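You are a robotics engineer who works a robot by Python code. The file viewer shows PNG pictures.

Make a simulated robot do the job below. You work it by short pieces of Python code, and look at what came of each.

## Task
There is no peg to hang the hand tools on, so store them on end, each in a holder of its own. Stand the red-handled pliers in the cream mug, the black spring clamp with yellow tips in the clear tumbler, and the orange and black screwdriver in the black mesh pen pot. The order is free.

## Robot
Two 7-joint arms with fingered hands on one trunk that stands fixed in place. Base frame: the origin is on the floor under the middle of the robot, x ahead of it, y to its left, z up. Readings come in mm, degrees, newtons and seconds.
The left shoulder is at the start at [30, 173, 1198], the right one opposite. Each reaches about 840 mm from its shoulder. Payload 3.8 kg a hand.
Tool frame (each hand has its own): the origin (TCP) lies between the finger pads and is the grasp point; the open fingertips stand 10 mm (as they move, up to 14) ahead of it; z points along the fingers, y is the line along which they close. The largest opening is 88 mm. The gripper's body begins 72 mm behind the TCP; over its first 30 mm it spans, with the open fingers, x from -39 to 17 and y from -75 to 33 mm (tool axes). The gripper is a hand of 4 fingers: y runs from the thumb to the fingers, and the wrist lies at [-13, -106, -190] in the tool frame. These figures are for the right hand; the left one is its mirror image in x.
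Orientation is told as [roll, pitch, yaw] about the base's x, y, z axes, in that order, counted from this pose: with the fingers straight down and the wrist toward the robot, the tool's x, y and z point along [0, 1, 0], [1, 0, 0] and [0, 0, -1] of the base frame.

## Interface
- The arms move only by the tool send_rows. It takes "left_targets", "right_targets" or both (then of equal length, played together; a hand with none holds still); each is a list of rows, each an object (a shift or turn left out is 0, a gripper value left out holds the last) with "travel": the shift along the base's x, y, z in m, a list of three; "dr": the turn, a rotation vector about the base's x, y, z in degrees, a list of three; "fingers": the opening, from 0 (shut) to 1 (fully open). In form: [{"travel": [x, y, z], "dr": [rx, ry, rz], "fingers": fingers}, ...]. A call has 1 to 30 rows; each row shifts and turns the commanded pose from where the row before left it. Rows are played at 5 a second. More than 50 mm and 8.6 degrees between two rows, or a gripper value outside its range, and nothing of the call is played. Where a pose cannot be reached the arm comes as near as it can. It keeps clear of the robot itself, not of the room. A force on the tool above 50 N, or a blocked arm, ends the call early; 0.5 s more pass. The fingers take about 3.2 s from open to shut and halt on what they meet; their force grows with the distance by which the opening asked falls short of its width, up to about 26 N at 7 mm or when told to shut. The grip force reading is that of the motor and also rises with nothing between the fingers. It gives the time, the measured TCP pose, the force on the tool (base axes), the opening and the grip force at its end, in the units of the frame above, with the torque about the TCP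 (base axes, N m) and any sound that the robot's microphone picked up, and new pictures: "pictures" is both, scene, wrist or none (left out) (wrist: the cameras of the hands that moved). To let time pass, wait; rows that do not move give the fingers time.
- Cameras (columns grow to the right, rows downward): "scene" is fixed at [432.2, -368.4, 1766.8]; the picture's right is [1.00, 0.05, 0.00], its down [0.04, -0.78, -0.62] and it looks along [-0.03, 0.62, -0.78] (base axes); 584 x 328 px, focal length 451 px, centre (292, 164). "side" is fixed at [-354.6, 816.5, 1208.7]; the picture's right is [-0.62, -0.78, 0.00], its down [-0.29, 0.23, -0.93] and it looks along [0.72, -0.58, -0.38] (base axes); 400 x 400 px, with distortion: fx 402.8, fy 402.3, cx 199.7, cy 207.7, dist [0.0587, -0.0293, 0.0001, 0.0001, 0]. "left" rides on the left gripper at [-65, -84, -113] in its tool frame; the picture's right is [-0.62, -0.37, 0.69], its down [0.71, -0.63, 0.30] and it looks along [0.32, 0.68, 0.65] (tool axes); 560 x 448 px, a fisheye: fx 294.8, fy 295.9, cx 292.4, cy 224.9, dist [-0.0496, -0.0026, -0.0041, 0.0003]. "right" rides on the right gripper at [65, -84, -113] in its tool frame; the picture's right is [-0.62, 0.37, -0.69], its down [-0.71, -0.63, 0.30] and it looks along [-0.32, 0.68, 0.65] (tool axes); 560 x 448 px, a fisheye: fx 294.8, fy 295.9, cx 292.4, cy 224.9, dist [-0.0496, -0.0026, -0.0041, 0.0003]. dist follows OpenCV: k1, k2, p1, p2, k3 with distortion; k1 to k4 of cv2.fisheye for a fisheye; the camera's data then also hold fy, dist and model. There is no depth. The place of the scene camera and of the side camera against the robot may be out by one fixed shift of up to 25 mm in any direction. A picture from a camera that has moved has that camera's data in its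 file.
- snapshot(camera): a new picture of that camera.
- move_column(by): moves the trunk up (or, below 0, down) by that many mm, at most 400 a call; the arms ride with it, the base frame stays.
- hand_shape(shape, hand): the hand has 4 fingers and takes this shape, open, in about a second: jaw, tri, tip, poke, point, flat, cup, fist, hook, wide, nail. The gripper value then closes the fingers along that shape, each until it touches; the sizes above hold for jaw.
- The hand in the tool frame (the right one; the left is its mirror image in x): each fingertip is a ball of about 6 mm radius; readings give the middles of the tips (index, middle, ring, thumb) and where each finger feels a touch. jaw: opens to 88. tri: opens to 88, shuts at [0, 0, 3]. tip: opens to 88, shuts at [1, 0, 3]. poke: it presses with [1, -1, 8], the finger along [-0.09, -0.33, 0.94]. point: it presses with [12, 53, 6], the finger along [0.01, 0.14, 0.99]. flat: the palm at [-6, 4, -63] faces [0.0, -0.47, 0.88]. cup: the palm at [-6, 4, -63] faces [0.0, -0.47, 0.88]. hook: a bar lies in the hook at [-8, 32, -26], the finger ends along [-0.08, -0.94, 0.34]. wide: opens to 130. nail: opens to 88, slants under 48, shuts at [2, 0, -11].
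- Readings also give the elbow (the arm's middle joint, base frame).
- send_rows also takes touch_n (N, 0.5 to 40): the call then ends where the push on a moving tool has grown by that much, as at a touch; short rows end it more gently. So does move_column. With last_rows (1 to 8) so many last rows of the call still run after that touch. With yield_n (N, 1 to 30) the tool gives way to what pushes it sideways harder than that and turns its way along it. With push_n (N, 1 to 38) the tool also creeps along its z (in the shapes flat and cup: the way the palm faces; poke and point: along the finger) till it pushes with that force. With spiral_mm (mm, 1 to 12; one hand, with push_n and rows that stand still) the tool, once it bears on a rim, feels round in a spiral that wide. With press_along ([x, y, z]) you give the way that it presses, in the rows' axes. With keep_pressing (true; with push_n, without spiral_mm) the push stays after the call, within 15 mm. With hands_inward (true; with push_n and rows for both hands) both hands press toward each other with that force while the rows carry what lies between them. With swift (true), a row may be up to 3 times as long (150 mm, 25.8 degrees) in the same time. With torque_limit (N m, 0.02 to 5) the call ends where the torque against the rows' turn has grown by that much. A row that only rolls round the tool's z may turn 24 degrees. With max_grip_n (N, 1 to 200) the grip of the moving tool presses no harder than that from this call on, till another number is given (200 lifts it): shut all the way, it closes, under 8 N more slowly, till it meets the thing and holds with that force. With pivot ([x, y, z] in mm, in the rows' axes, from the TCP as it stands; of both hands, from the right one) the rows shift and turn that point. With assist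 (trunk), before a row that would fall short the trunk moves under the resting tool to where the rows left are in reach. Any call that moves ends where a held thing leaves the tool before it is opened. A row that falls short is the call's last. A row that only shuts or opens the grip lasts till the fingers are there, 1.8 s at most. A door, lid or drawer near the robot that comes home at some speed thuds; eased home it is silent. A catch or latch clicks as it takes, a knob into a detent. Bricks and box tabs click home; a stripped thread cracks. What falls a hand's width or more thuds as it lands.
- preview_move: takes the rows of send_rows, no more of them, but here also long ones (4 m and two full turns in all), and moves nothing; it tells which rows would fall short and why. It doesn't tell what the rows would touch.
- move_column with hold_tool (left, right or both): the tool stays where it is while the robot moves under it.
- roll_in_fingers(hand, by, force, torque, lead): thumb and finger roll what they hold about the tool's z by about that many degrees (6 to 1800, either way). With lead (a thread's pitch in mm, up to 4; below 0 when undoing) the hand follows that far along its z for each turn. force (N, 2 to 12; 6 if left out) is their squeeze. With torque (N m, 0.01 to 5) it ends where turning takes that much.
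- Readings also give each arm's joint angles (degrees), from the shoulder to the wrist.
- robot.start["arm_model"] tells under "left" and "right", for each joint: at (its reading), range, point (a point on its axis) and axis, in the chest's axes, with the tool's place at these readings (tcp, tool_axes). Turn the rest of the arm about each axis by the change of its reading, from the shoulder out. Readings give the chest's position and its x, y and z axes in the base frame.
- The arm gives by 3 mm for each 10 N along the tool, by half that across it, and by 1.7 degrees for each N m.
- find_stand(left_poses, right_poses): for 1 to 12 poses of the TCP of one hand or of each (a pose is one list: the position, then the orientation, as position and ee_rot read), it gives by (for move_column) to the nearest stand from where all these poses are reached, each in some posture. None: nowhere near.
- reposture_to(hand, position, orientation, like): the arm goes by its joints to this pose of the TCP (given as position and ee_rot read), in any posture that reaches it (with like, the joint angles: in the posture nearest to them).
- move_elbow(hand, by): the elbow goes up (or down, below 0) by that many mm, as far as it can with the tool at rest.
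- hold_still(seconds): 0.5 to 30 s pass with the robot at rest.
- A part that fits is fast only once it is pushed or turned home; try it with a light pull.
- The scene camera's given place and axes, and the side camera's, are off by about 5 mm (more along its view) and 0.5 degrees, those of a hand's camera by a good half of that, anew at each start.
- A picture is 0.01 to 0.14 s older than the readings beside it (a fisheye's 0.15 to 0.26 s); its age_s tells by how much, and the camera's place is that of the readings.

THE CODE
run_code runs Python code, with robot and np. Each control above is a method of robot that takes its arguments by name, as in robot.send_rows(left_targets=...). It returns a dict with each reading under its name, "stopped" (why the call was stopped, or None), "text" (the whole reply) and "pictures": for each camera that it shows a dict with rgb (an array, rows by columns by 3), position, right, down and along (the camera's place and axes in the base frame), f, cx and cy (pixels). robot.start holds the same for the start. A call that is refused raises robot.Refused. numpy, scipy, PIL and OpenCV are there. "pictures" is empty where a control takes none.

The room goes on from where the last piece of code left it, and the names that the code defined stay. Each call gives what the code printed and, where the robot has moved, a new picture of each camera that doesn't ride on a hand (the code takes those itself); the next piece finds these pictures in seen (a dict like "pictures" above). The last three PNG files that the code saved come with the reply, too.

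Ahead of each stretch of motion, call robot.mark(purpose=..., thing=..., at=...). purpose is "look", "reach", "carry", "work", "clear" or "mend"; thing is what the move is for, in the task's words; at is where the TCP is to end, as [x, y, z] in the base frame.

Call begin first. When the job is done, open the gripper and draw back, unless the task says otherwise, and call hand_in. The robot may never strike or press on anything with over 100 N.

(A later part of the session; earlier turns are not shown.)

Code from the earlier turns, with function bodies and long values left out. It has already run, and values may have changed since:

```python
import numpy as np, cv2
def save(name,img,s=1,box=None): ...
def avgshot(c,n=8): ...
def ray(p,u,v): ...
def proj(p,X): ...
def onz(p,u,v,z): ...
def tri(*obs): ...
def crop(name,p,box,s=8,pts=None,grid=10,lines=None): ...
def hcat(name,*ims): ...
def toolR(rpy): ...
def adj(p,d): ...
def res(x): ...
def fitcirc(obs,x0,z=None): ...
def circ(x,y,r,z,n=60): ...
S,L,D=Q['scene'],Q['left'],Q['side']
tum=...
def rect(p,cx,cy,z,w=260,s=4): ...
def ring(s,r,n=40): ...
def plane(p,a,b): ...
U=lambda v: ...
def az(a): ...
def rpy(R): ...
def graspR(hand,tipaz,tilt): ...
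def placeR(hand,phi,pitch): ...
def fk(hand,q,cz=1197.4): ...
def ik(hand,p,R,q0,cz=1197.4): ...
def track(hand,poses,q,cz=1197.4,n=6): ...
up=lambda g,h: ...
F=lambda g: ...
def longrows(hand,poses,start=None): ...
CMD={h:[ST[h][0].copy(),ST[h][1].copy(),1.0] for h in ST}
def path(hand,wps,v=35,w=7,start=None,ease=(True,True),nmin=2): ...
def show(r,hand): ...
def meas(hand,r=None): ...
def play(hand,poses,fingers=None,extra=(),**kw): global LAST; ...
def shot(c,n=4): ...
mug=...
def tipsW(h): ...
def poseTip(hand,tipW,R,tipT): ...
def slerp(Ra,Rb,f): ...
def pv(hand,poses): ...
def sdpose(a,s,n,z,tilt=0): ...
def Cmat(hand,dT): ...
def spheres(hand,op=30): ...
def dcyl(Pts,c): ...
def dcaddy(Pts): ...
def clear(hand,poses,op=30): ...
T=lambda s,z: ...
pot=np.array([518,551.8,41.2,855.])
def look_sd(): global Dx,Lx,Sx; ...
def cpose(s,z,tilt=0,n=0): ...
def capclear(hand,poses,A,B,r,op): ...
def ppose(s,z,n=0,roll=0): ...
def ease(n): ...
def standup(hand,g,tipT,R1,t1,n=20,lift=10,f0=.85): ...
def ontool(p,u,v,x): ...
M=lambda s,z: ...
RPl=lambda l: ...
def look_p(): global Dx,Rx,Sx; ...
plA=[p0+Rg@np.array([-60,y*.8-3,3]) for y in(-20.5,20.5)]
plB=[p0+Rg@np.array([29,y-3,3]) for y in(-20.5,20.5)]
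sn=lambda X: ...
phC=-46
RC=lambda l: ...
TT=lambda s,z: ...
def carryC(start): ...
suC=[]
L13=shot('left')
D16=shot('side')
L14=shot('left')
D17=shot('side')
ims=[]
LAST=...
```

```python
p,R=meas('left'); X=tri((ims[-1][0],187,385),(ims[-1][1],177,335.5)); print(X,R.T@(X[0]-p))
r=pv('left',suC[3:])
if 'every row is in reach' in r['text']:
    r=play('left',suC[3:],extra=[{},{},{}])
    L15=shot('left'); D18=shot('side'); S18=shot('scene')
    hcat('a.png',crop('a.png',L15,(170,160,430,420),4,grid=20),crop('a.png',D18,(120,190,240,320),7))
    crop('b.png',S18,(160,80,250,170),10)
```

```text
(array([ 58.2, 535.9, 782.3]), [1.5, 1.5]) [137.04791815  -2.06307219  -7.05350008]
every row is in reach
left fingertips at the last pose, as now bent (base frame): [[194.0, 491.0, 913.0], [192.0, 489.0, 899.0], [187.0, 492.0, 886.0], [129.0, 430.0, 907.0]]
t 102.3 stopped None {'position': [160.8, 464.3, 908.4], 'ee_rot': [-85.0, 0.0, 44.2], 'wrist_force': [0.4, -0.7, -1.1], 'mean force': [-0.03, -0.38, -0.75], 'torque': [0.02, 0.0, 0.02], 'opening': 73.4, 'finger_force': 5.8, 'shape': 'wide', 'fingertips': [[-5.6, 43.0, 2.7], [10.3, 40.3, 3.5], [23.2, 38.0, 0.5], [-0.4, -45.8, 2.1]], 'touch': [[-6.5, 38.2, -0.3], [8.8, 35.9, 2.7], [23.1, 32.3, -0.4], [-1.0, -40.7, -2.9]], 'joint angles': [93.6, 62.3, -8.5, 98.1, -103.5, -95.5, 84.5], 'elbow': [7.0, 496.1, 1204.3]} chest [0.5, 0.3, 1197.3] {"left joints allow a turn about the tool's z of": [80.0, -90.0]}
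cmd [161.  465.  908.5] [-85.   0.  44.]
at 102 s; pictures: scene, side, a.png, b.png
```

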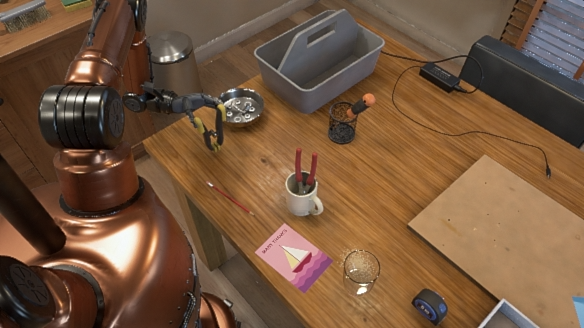

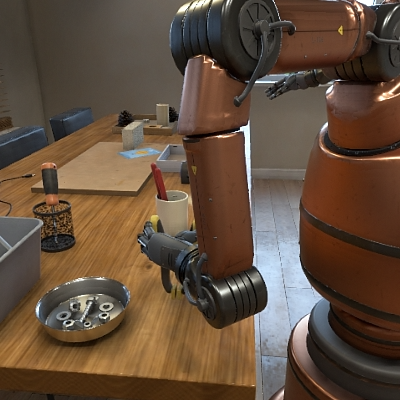

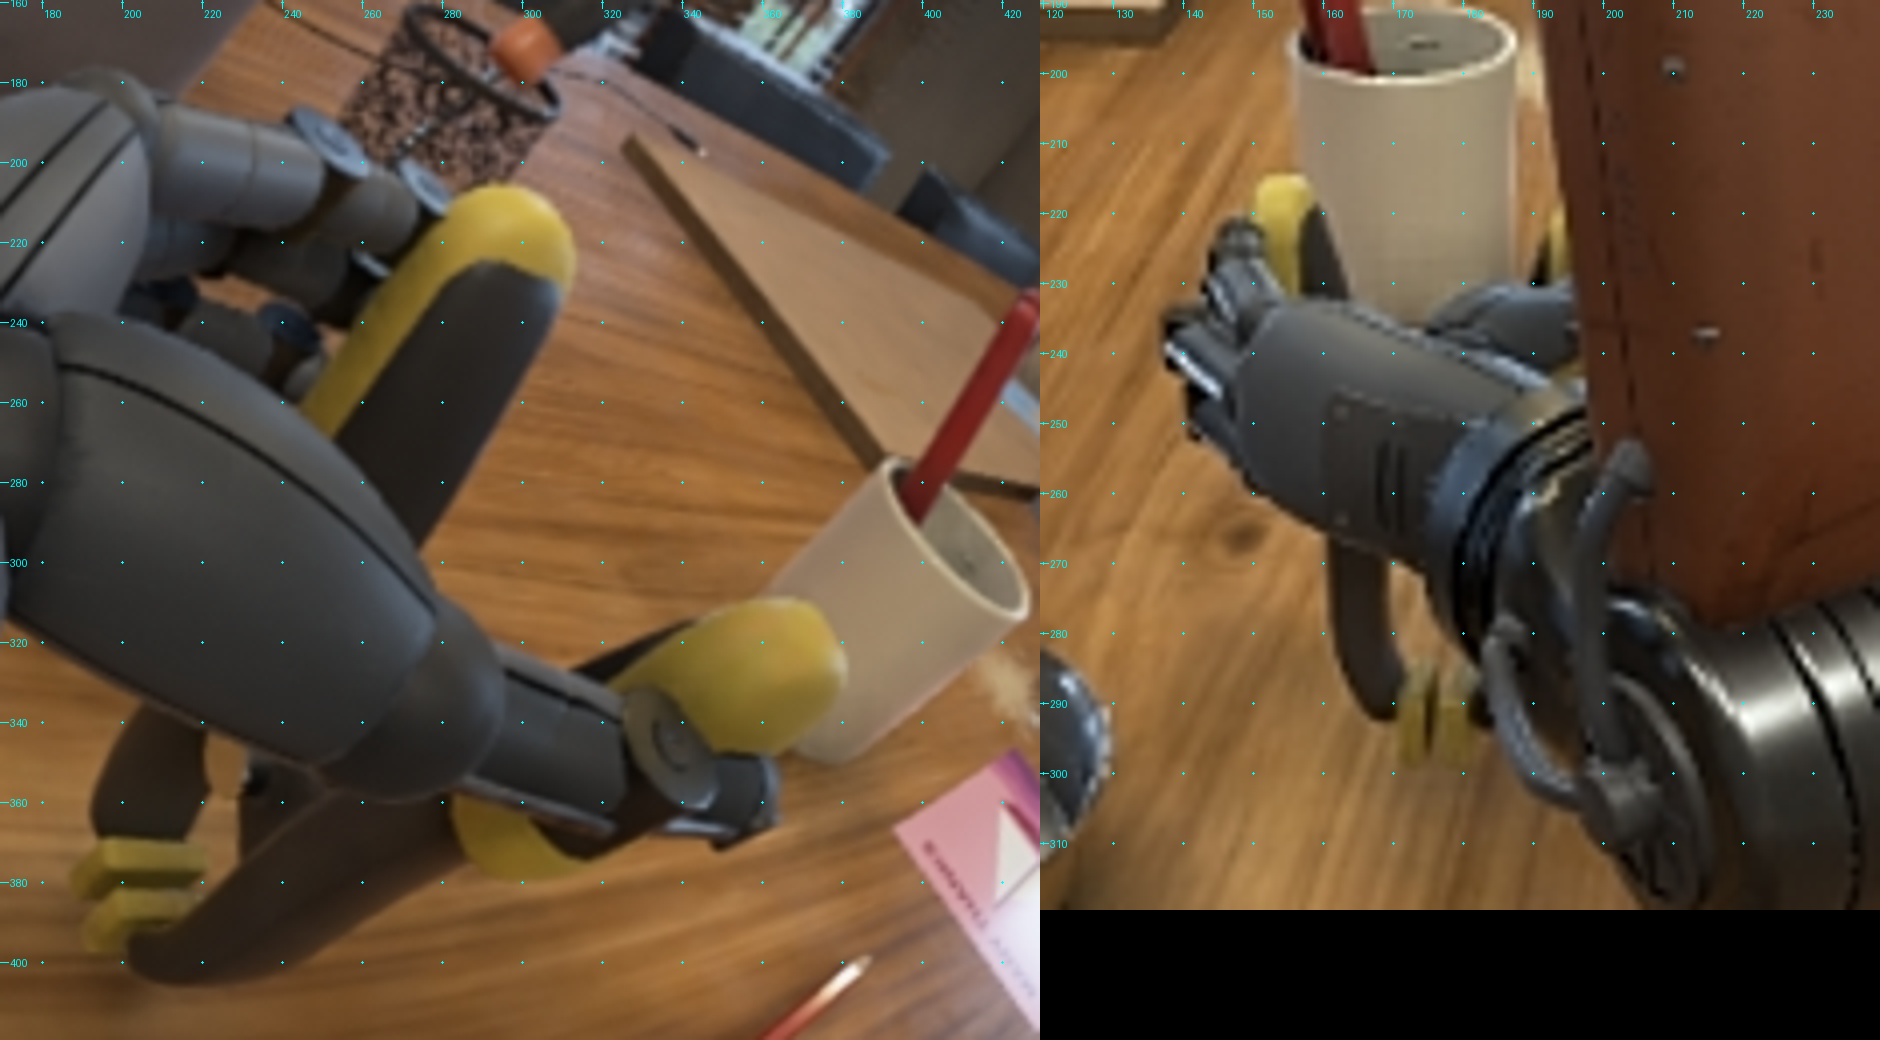

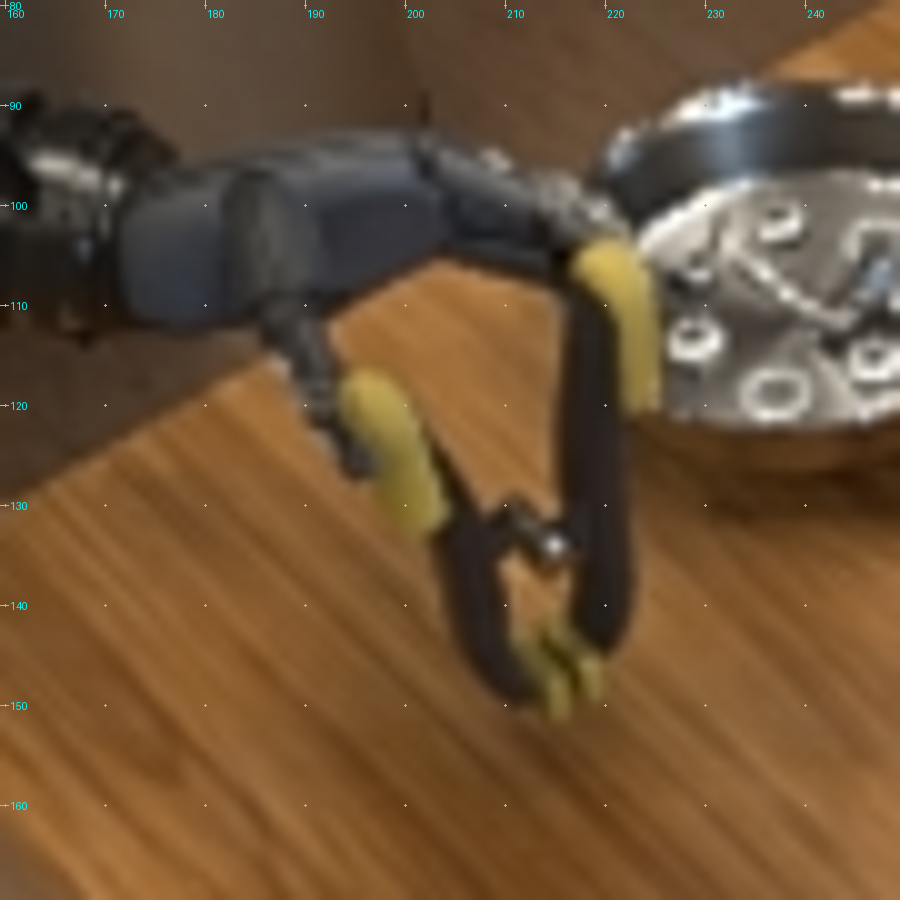

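```python
p,R=meas('left'); X=tri((L15,189.5,386),(D18,175.7,299)); jt=R.T@(X[0]-p); print(X,jt)
tC=jt+[-0.6,0,12.2]; CC=Cmat('left',tC-[0,-1.5,0.5]); print(tC,proj(S18,p+R@(tC+[0,0,12])))
def carryC(start): return path('left',[poseTip('left',[262,378,860],RC(2),tC),poseTip('left',[388,240,890],RC(2),tC),poseTip('left',[510,120,886],RC(2),tC),poseTip('left',TT(0,872),RC(2),tC),poseTip('left',TT(0,828),RC(2),tC)],v=25,w=4,start=start)
cy=carryC(tuple(CMD['left'][:2])); cl=clear('left',cy,90); print(len(cy),cl)
r=pv('left',cy)
if 'every row is in reach' in r['text'] and abs(tC[0]-137)<5 and len(cy)<=30:
    robot.mark(purpose='carry',thing='black spring clamp with yellow tips',at=list(map(float,poseTip('left',TT(0,766),RC(7),tC)[0].round())))
    r=play('left',cy,extra=[{}]*min(2,30-len(cy)))
def look_c():
    global Lx,Dx,Sx,Rx
    Lx=shot('left'); Dx=shot('side'); Sx=shot('scene'); Rx=shot('right')
    p,R=meas('left'); ln=[np.linspace(p+R@tC,p+R@(tC-156*CC[:,0]),10),circ(*tum)]
    t=p+R@tC; print('tip',t.round(1),'s,n',((t-TT(0,0))@az(phC)).round(1),((t-TT(0,0))@az(phC+90)).round(1),'lean',np.degrees(np.arccos(-(R@CC)[2,0])))
    crop('a.png',Lx,(130,180,400,448),5,grid=20,lines=ln)
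    hcat('b.png',crop('b.png',Dx,(165,115,240,210),8,lines=ln),crop('b.png',Sx,(325,215,400,305),8,lines=ln),crop('b.png',Rx,(30,340,170,448),5,lines=ln))
look_c()
```

```text
(array([147.6, 474.1, 773.2]), [1.0, 1.0]) [136.09991301  -2.63100201  -4.3830933 ]
[135.49991301  -2.63100201   7.8169067 ] [[217.82924783 150.89714843]]
28 {'pot': 233, 'mug': 107, 'tum': 79, 'bowl': 81, 'tape': 142, 'mugh': 106, 'caddy': 199, 'table': 98}
every row is in reach
left fingertips at the last pose, as now bent (base frame): [[586.0, 108.0, 969.0], [584.0, 107.0, 954.0], [579.0, 109.0, 940.0], [521.0, 47.0, 963.0]]
t 108.6 stopped None {'position': [553.0, 81.2, 963.1], 'ee_rot': [-84.9, -0.6, 44.2], 'wrist_force': [0.0, -0.7, -1.3], 'mean force': [-0.27, -0.16, -1.01], 'torque': [0.0, 0.0, -0.01], 'opening': 73.6, 'finger_force': 5.4, 'shape': 'wide', 'fingertips': [[-5.6, 43.0, 2.7], [10.3, 40.3, 3.5], [23.2, 38.0, 0.5], [-0.4, -45.8, 2.1]], 'touch': [[-6.2, 38.5, 0.1], [9.2, 36.3, 3.3], [22.9, 33.0, 0.3], [-1.0, -41.0, -3.0]], 'joint angles': [36.3, 77.1, 27.0, 115.6, -29.6, -78.5, 38.2], 'elbow': [298.9, 352.4, 1175.8]} chest [0.7, 0.1, 1197.3] {"left joints allow a turn about the tool's z of": [330.0, -260.0]}
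cmd [553.1  82.  963.7] [-84.9  -0.5  44. ]
tip [549.2  83.4 827.4] s,n 0.5 -0.3 lean 2.012707376999325
at 109 s; pictures: scene, side, a.png, b.png
```

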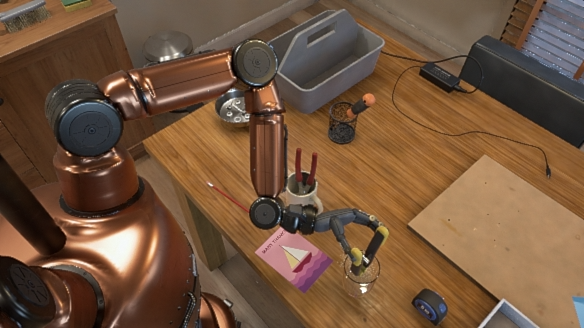

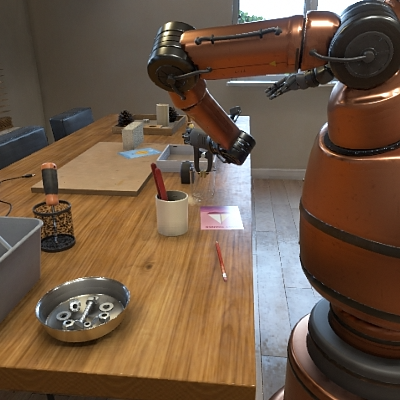

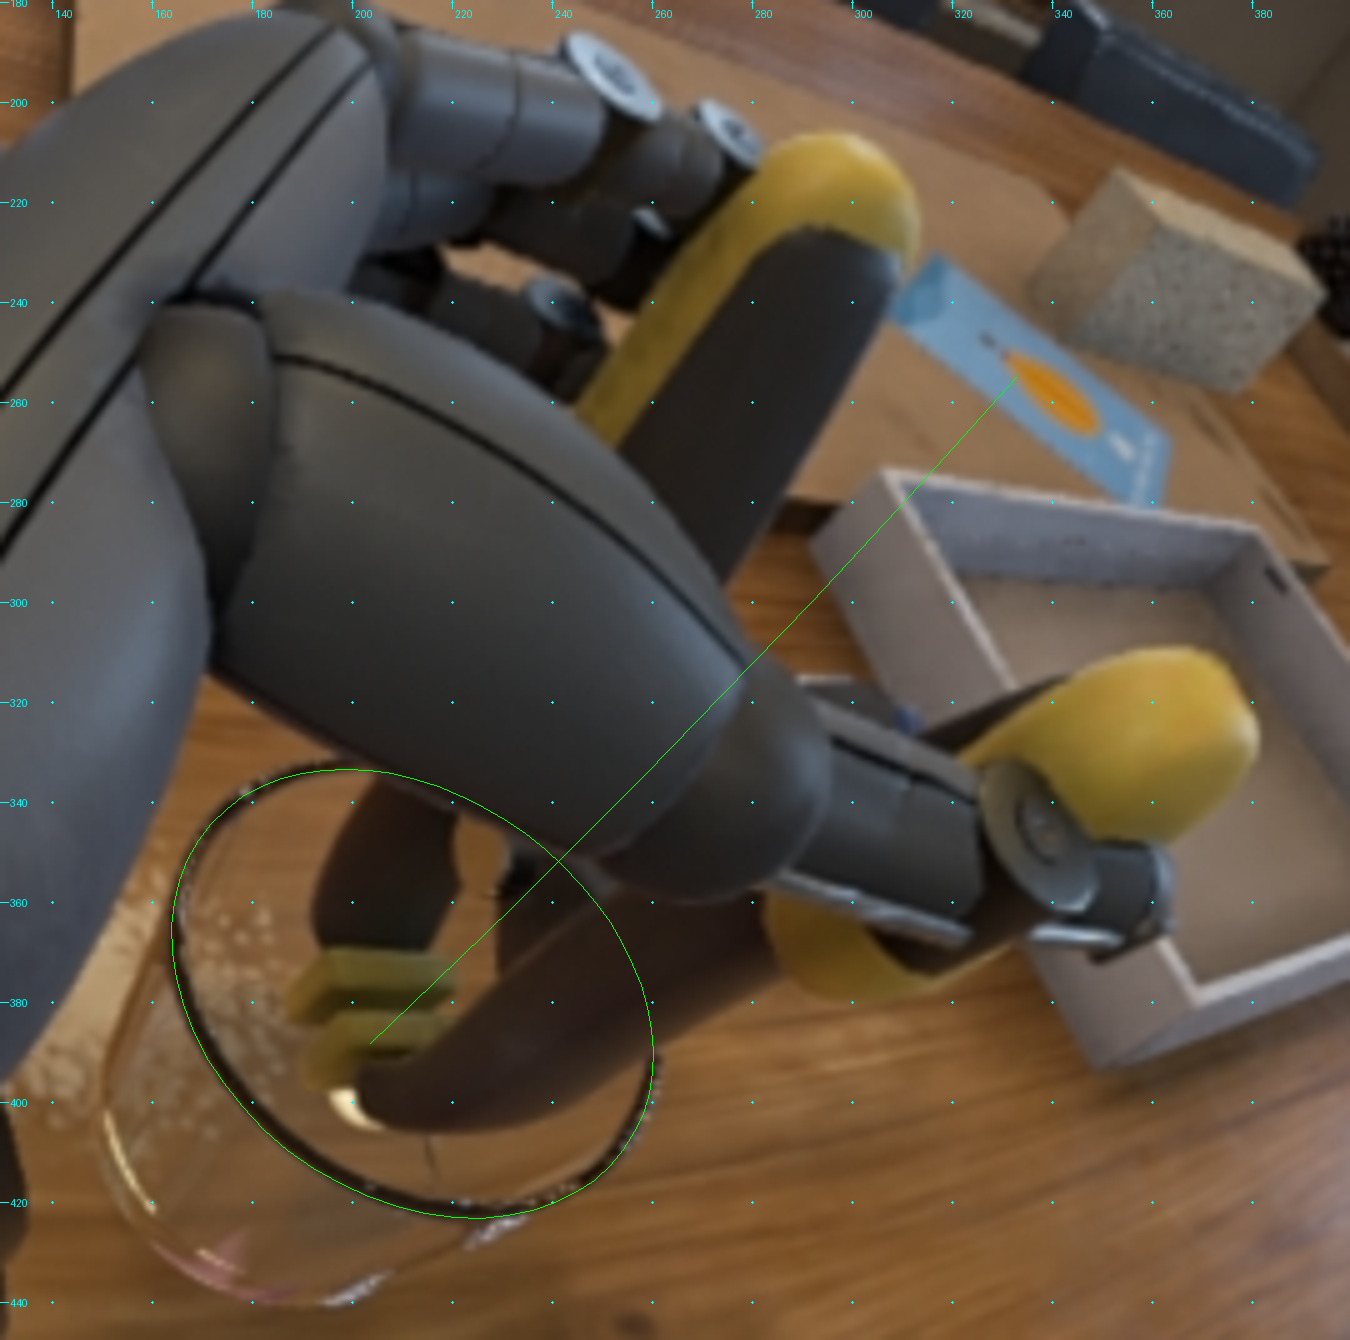

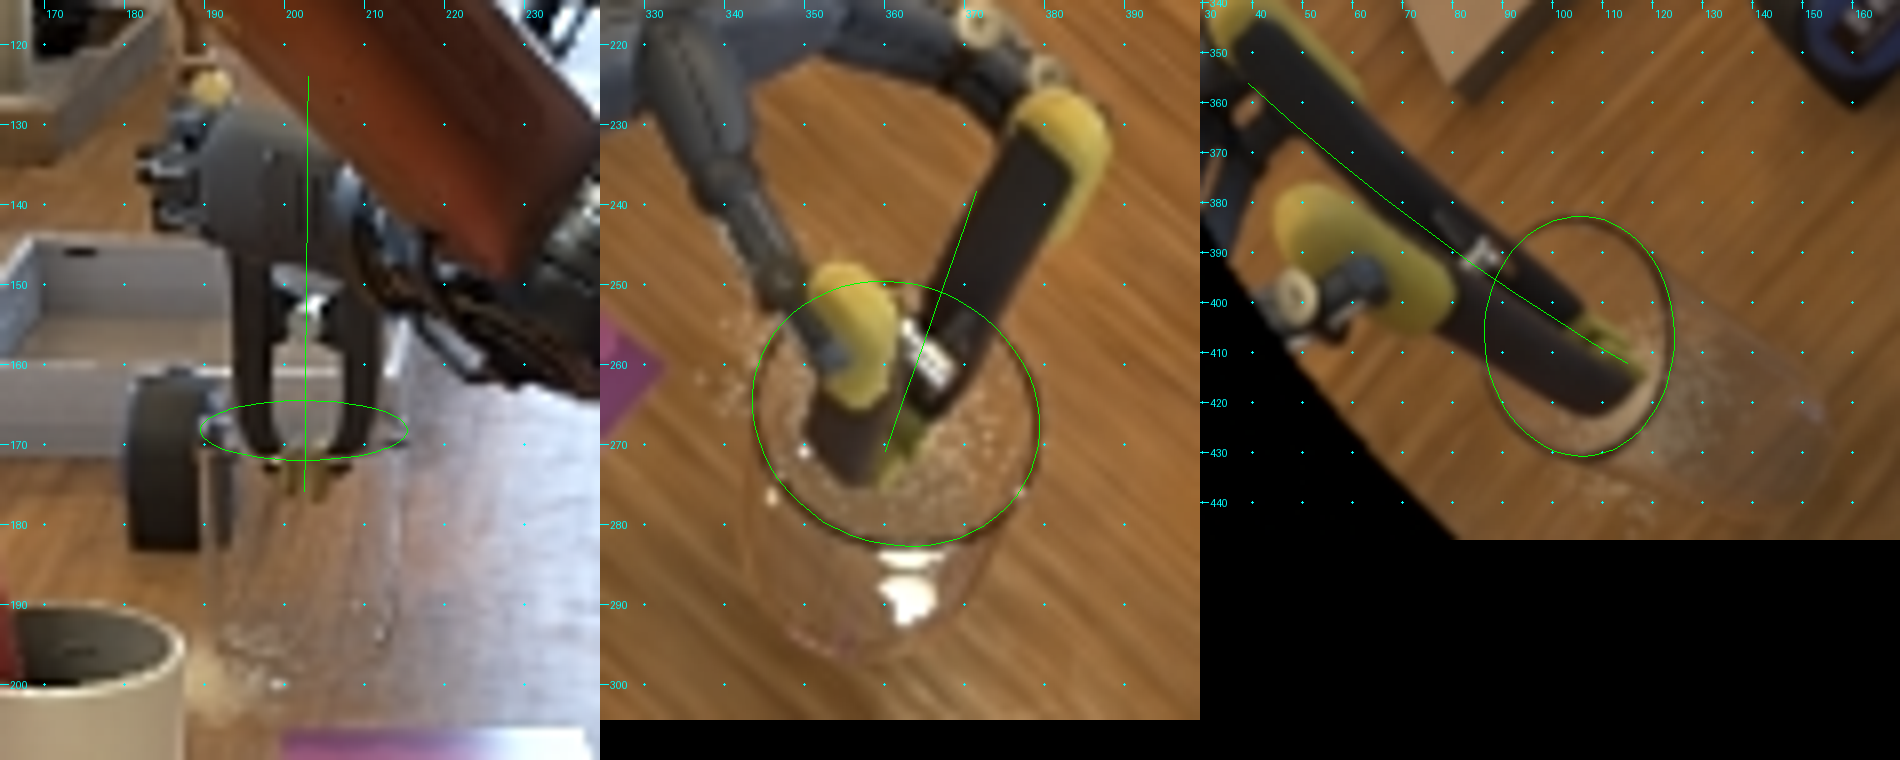

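```python
zs=[823,815,806,797,789,783,779,776,774,772.5,771,769.5,768.2,767,765.8,764.6,763.4,762.2,761]
ps=[poseTip('left',TT(0,z),RC(max(0.3,2-0.4*(i+1))),tC) for i,z in enumerate(zs)]
print(clear('left',ps[-1:],90))
r=play('left',ps,touch_n=2.0)
r=robot.hold_still(seconds=0.6); LAST={**LAST,**r}; show(r,'left')
look_c()
```

```text
{'pot': 340, 'mug': 69, 'tum': 18, 'bowl': 364, 'tape': 106, 'mugh': 63, 'caddy': 390, 'table': 75}
t 112.2 stopped stopped in row 13 (left hand): the force on the tool changed by as much as was asked; the commanded pose now lies on the row's line, as far along as the tool got {'position': [551.2, 83.7, 907.9], 'ee_rot': [-86.7, -0.5, 44.1], 'wrist_force': [0.1, -0.1, -0.2], 'torque': [0.0, 0.02, -0.01], 'opening': 73.6, 'finger_force': 6.0, 'shape': 'wide', 'fingertips': [[-5.0, 44.0, 3.3], [9.3, 39.3, 4.4], [23.2, 38.0, 0.5], [-0.4, -45.8, 2.1]], 'touch': [[-5.9, 38.6, 0.7], [8.9, 36.5, 2.5], [23.1, 32.4, 0.3], [-1.0, -41.2, -3.0]], 'joint angles': [37.3, 85.6, 23.0, 106.6, -36.9, -79.0, 42.5], 'elbow': [294.9, 343.7, 1126.7]} chest [0.6, 0.2, 1197.3] {"left joints allow a turn about the tool's z of": [320.0, -250.0], 'stopped in row 13 (left hand)': "the force on the tool changed by as much as was asked; the commanded pose now lies on the row's line, as far along as the tool got"}
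cmd [551.2  83.7 907.9] [-86.7  -0.5  44.1]
t 112.8 stopped None {'position': [551.2, 83.7, 907.9], 'ee_rot': [-86.8, -0.5, 44.1], 'wrist_force': [-0.2, -1.5, -0.4], 'mean force': [-0.09, 0.08, -0.22], 'torque': [-0.02, 0.01, 0.01], 'opening': 73.6, 'finger_force': 5.7, 'shape': 'wide', 'fingertips': [[-5.0, 44.0, 3.3], [9.3, 39.3, 4.4], [23.2, 38.0, 0.5], [-0.4, -45.8, 2.1]], 'touch': [[-6.3, 38.9, -0.8], [9.4, 36.3, 3.5], [24.0, 32.5, -0.6], [-0.1, -41.7, -3.2]], 'joint angles': [37.3, 85.6, 23.0, 106.6, -36.9, -79.0, 42.5], 'elbow': [294.9, 343.7, 1126.7]} chest [0.7, 0.2, 1197.3] {}
tip [550.3  82.5 772.2] s,n 1.9 -0.1 lean 0.11135315120127938
at 113 s; pictures: scene, side, a.png, b.png
```

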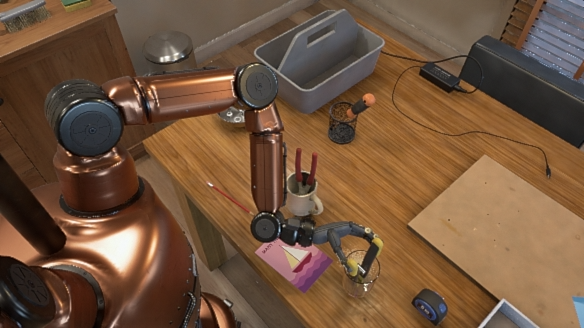

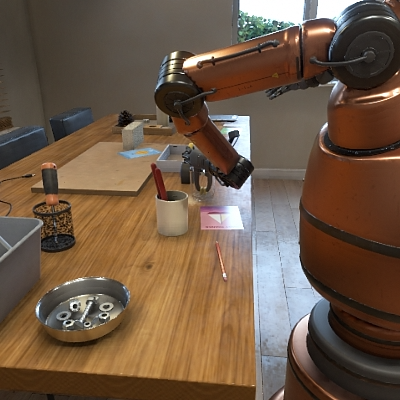

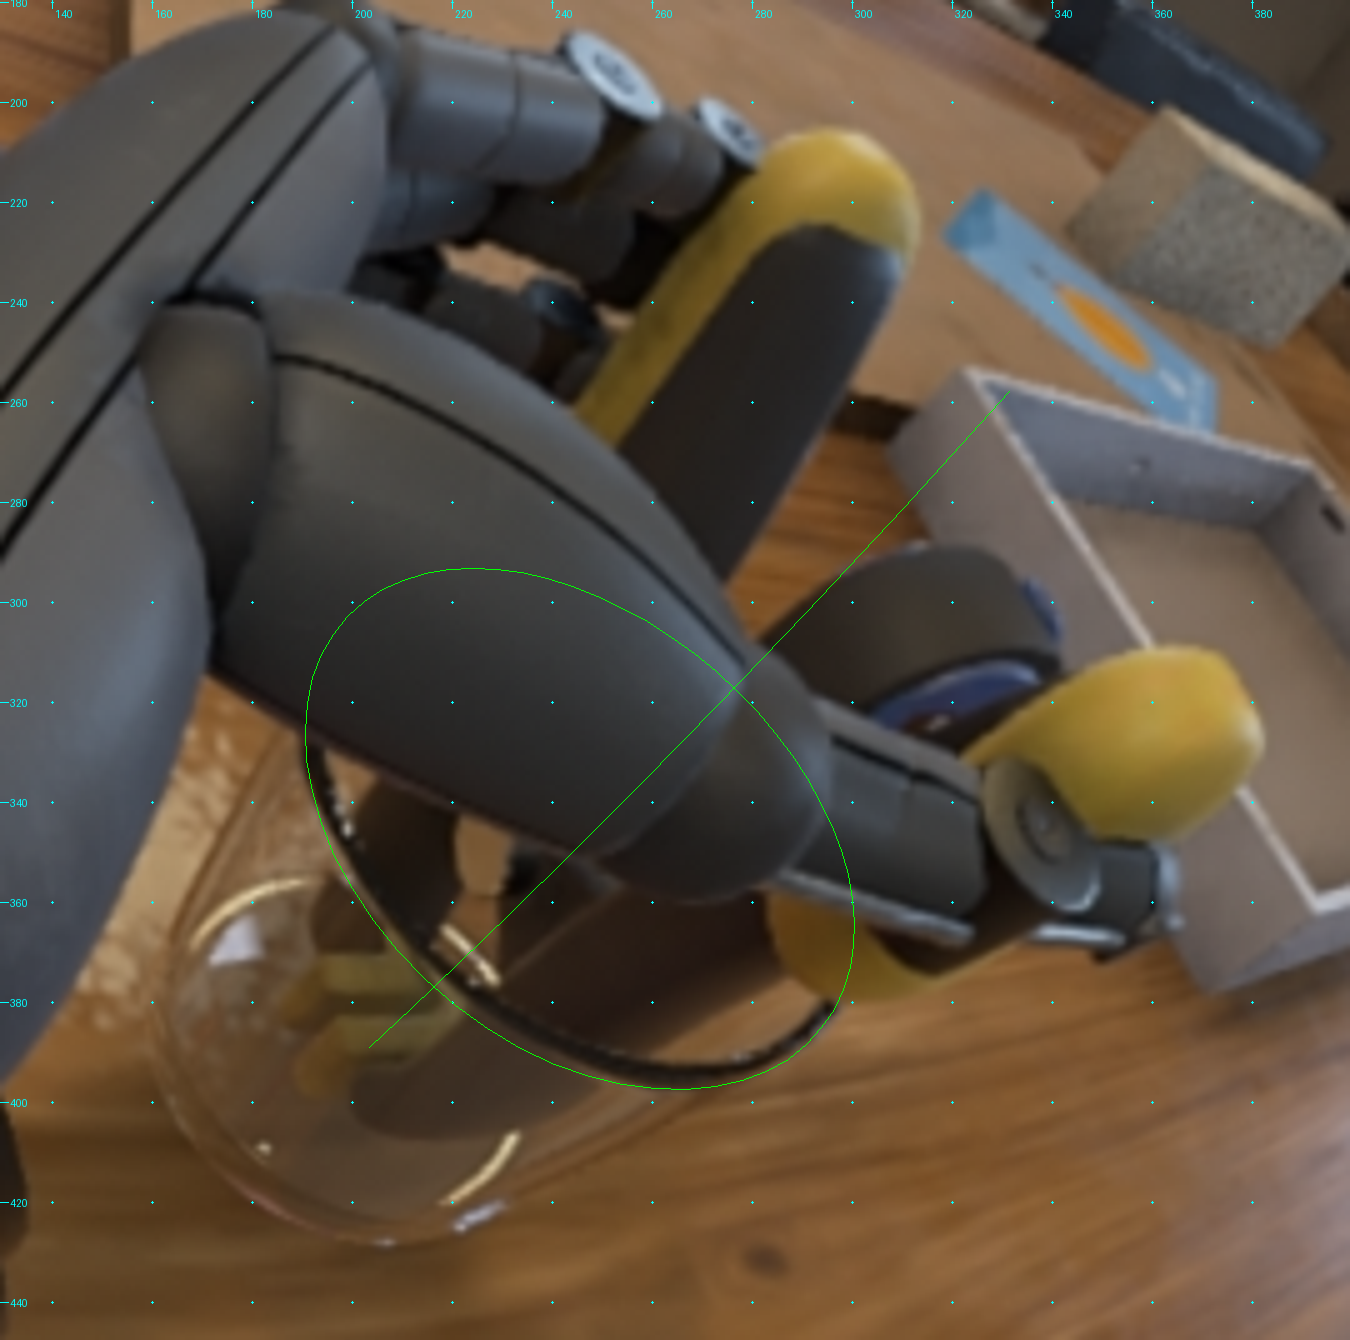

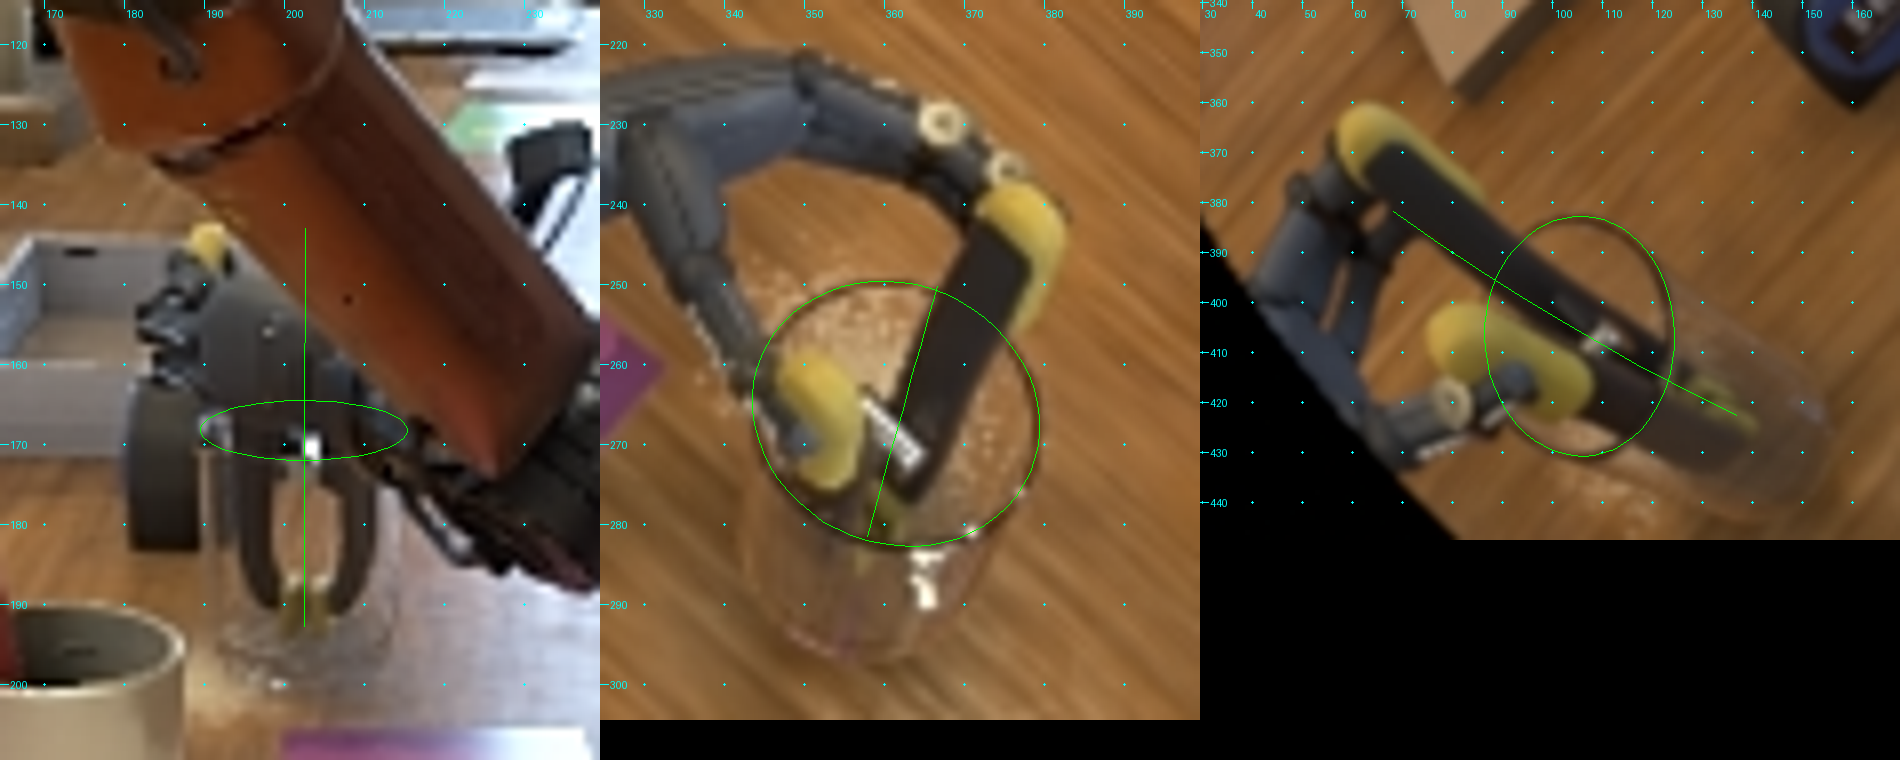

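```python
endL=[470,170,1060]
robot.mark(purpose='clear',thing='black spring clamp with yellow tips',at=endL)
r=play('left',[],extra=[{'fingers':0.66},{'fingers':0.95},{},{}])
look_c()
```

```text
t 115.1 stopped None {'position': [550.6, 84.1, 907.3], 'ee_rot': [-86.8, -0.5, 44.1], 'wrist_force': [-0.3, 0.1, -0.2], 'mean force': [0.05, 0.02, -0.08], 'torque': [0.03, -0.04, -0.01], 'opening': 123.5, 'finger_force': 0.1, 'shape': 'wide', 'fingertips': [[-5.3, 68.0, -9.9], [9.4, 68.8, -8.1], [23.4, 67.6, -10.6], [0.4, -67.9, -10.2]], 'joint angles': [37.3, 85.7, 23.0, 106.7, -36.9, -79.1, 42.5], 'elbow': [294.9, 343.7, 1126.7]} chest [0.6, 0.2, 1197.3] {"left joints allow a turn about the tool's z of": [320.0, -250.0]}
cmd [551.2  83.7 907.9] [-86.7  -0.5  44.1]
tip [549.7  82.9 771.6] s,n 1.2 -0.2 lean 0.11135315120127938
at 115 s; pictures: scene, side, a.png, b.png
```

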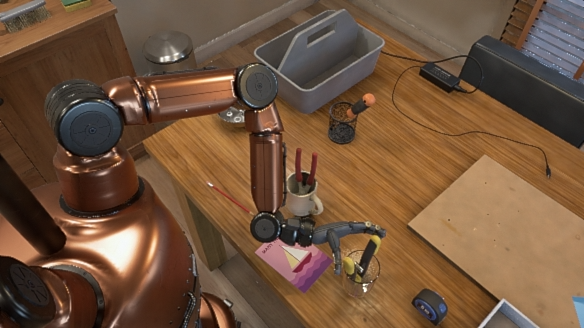

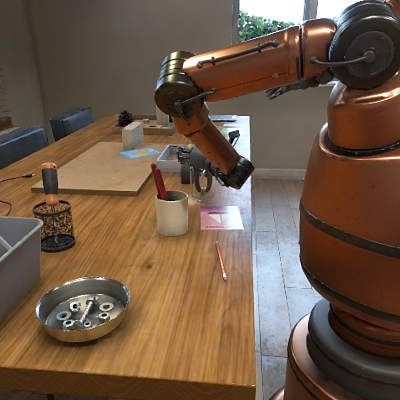

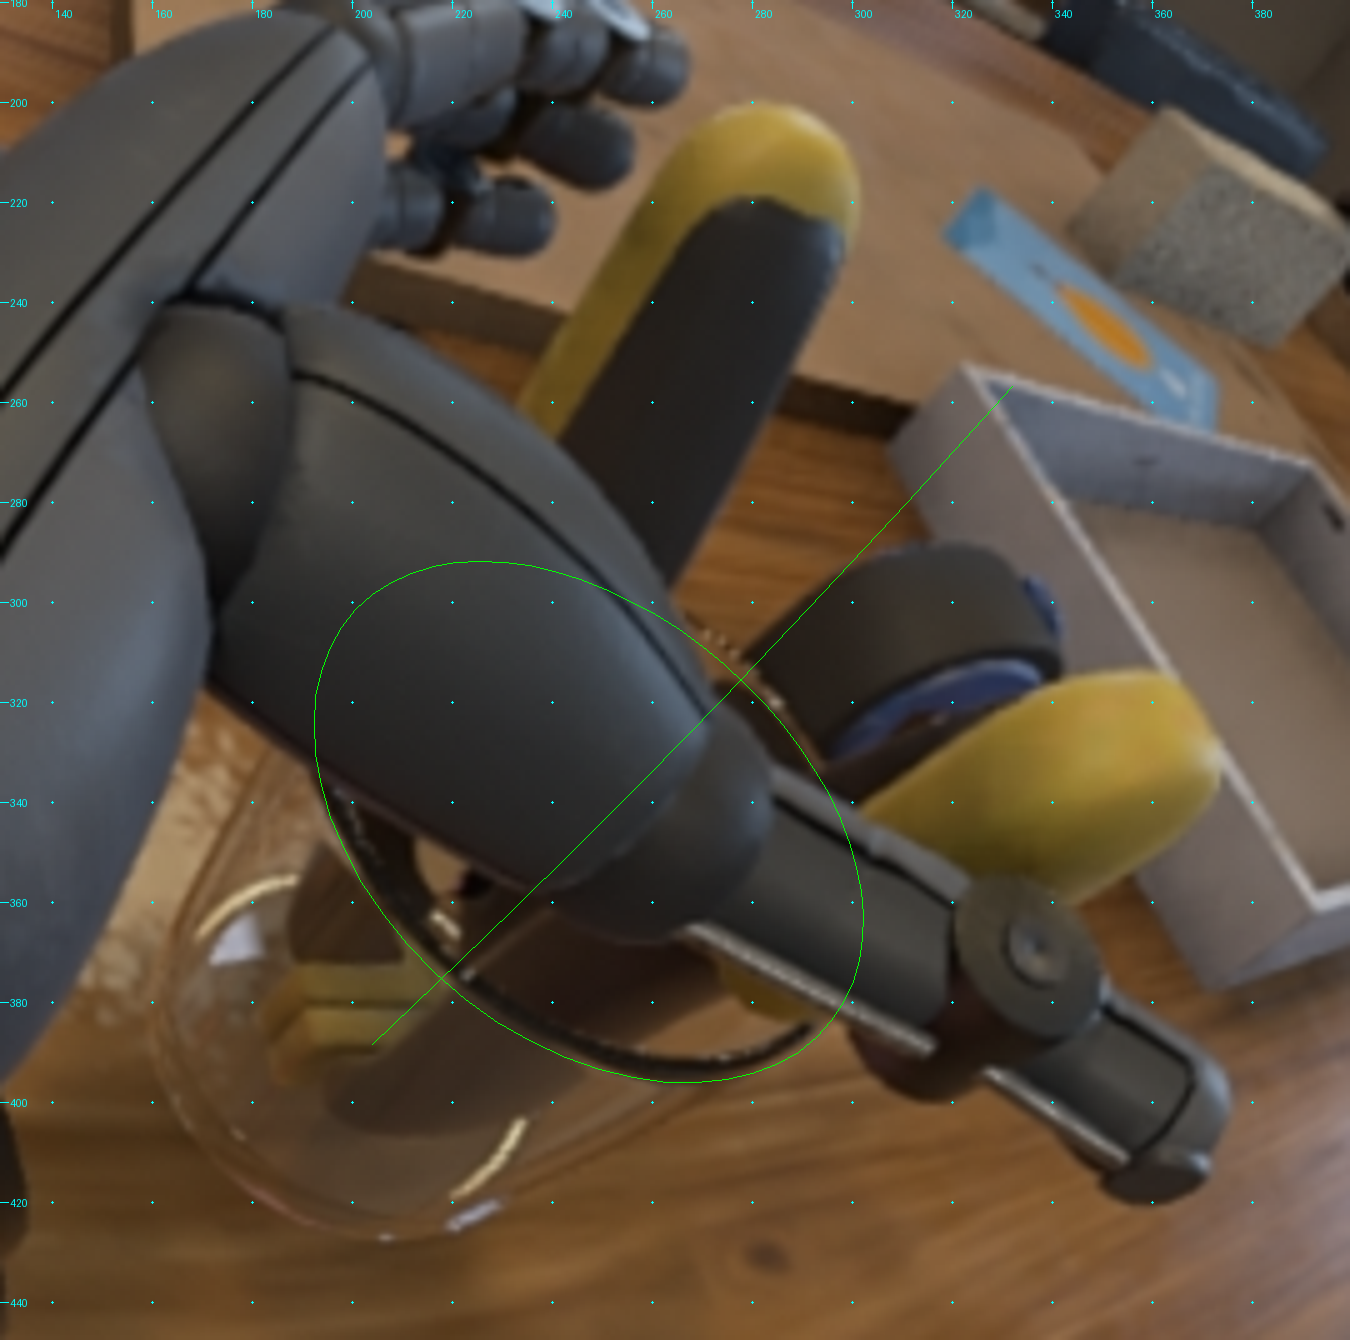

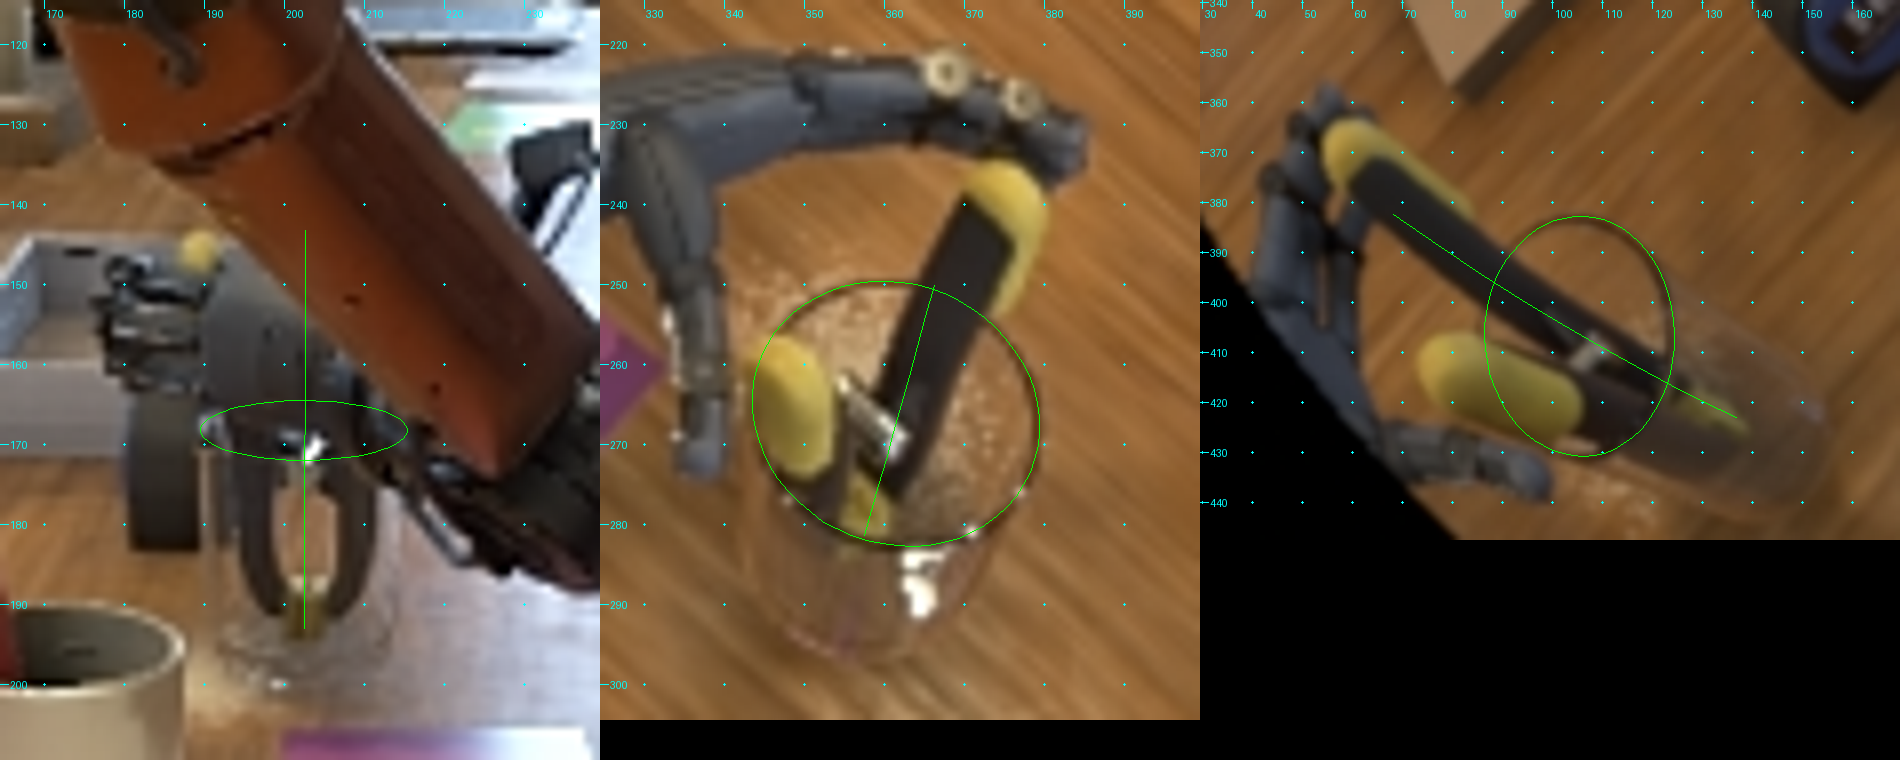

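```python
p0,Rg=CMD['left'][:2]; endL=[505,135,1085]
ps=path('left',[(p0-Rg[:,2]*25+[0,0,30],Rg),(endL,Rg)],v=30)
cl=clear('left',ps,124); pc_=np.minimum(*[capclear('left',ps,A,B,7,124) for A,B in zip(plA,plB)]).min(); print(cl,pc_)
r=pv('left',ps)
if 'every row is in reach' in r['text'] and pc_>30 and cl['mugh']>25:
    robot.mark(purpose='clear',thing='black spring clamp with yellow tips',at=endL)
    r=play('left',ps)
    Sa=shot('scene'); Da=shot('side')
    r=robot.hold_still(seconds=3); LAST={**LAST,**r}
    Sb=shot('scene'); Db=shot('side'); Rb=shot('right')
    hcat('a.png',crop('a.png',S,(170,70,460,328),3,grid=0),crop('a.png',Sb,(170,70,460,328),3,grid=0))
    hcat('b.png',crop('b.png',Da,(20,120,250,300),4,grid=0),crop('b.png',Db,(20,120,250,300),4,grid=0,lines=[circ(*tum),circ(*mug),circ(*pot)]))
    crop('c.png',Rb,(20,300,220,448),6,grid=0)
```

```text
{'pot': 332, 'mug': 75, 'tum': 37, 'bowl': 356, 'tape': 117, 'mugh': 72, 'caddy': 377, 'table': 92} 122.0
every row is in reach
left fingertips at the last pose, as now bent (base frame): [[546.0, 189.0, 1091.0], [547.0, 189.0, 1077.0], [544.0, 191.0, 1063.0], [448.0, 95.0, 1085.0]]
t 117.4 stopped None {'position': [503.8, 135.5, 1086.2], 'ee_rot': [-86.7, -0.5, 44.1], 'wrist_force': [0.0, 0.9, -0.1], 'torque': [0.0, 0.01, -0.02], 'opening': 123.5, 'finger_force': 0.0, 'shape': 'wide', 'fingertips': [[-5.3, 68.0, -9.9], [9.4, 68.8, -8.1], [23.4, 67.6, -10.6], [0.4, -67.9, -10.2]], 'joint angles': [44.8, 52.8, 33.3, 138.1, -25.3, -77.6, 41.9], 'elbow': [242.3, 400.5, 1295.0]} chest [0.5, 0.1, 1197.3] {"left joints allow a turn about the tool's z of": [270.0, -260.0]}
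cmd [ 505.  135. 1085.] [-86.7  -0.5  44.1]
at 120 s; pictures: scene, side, a.png, b.png, c.png
```

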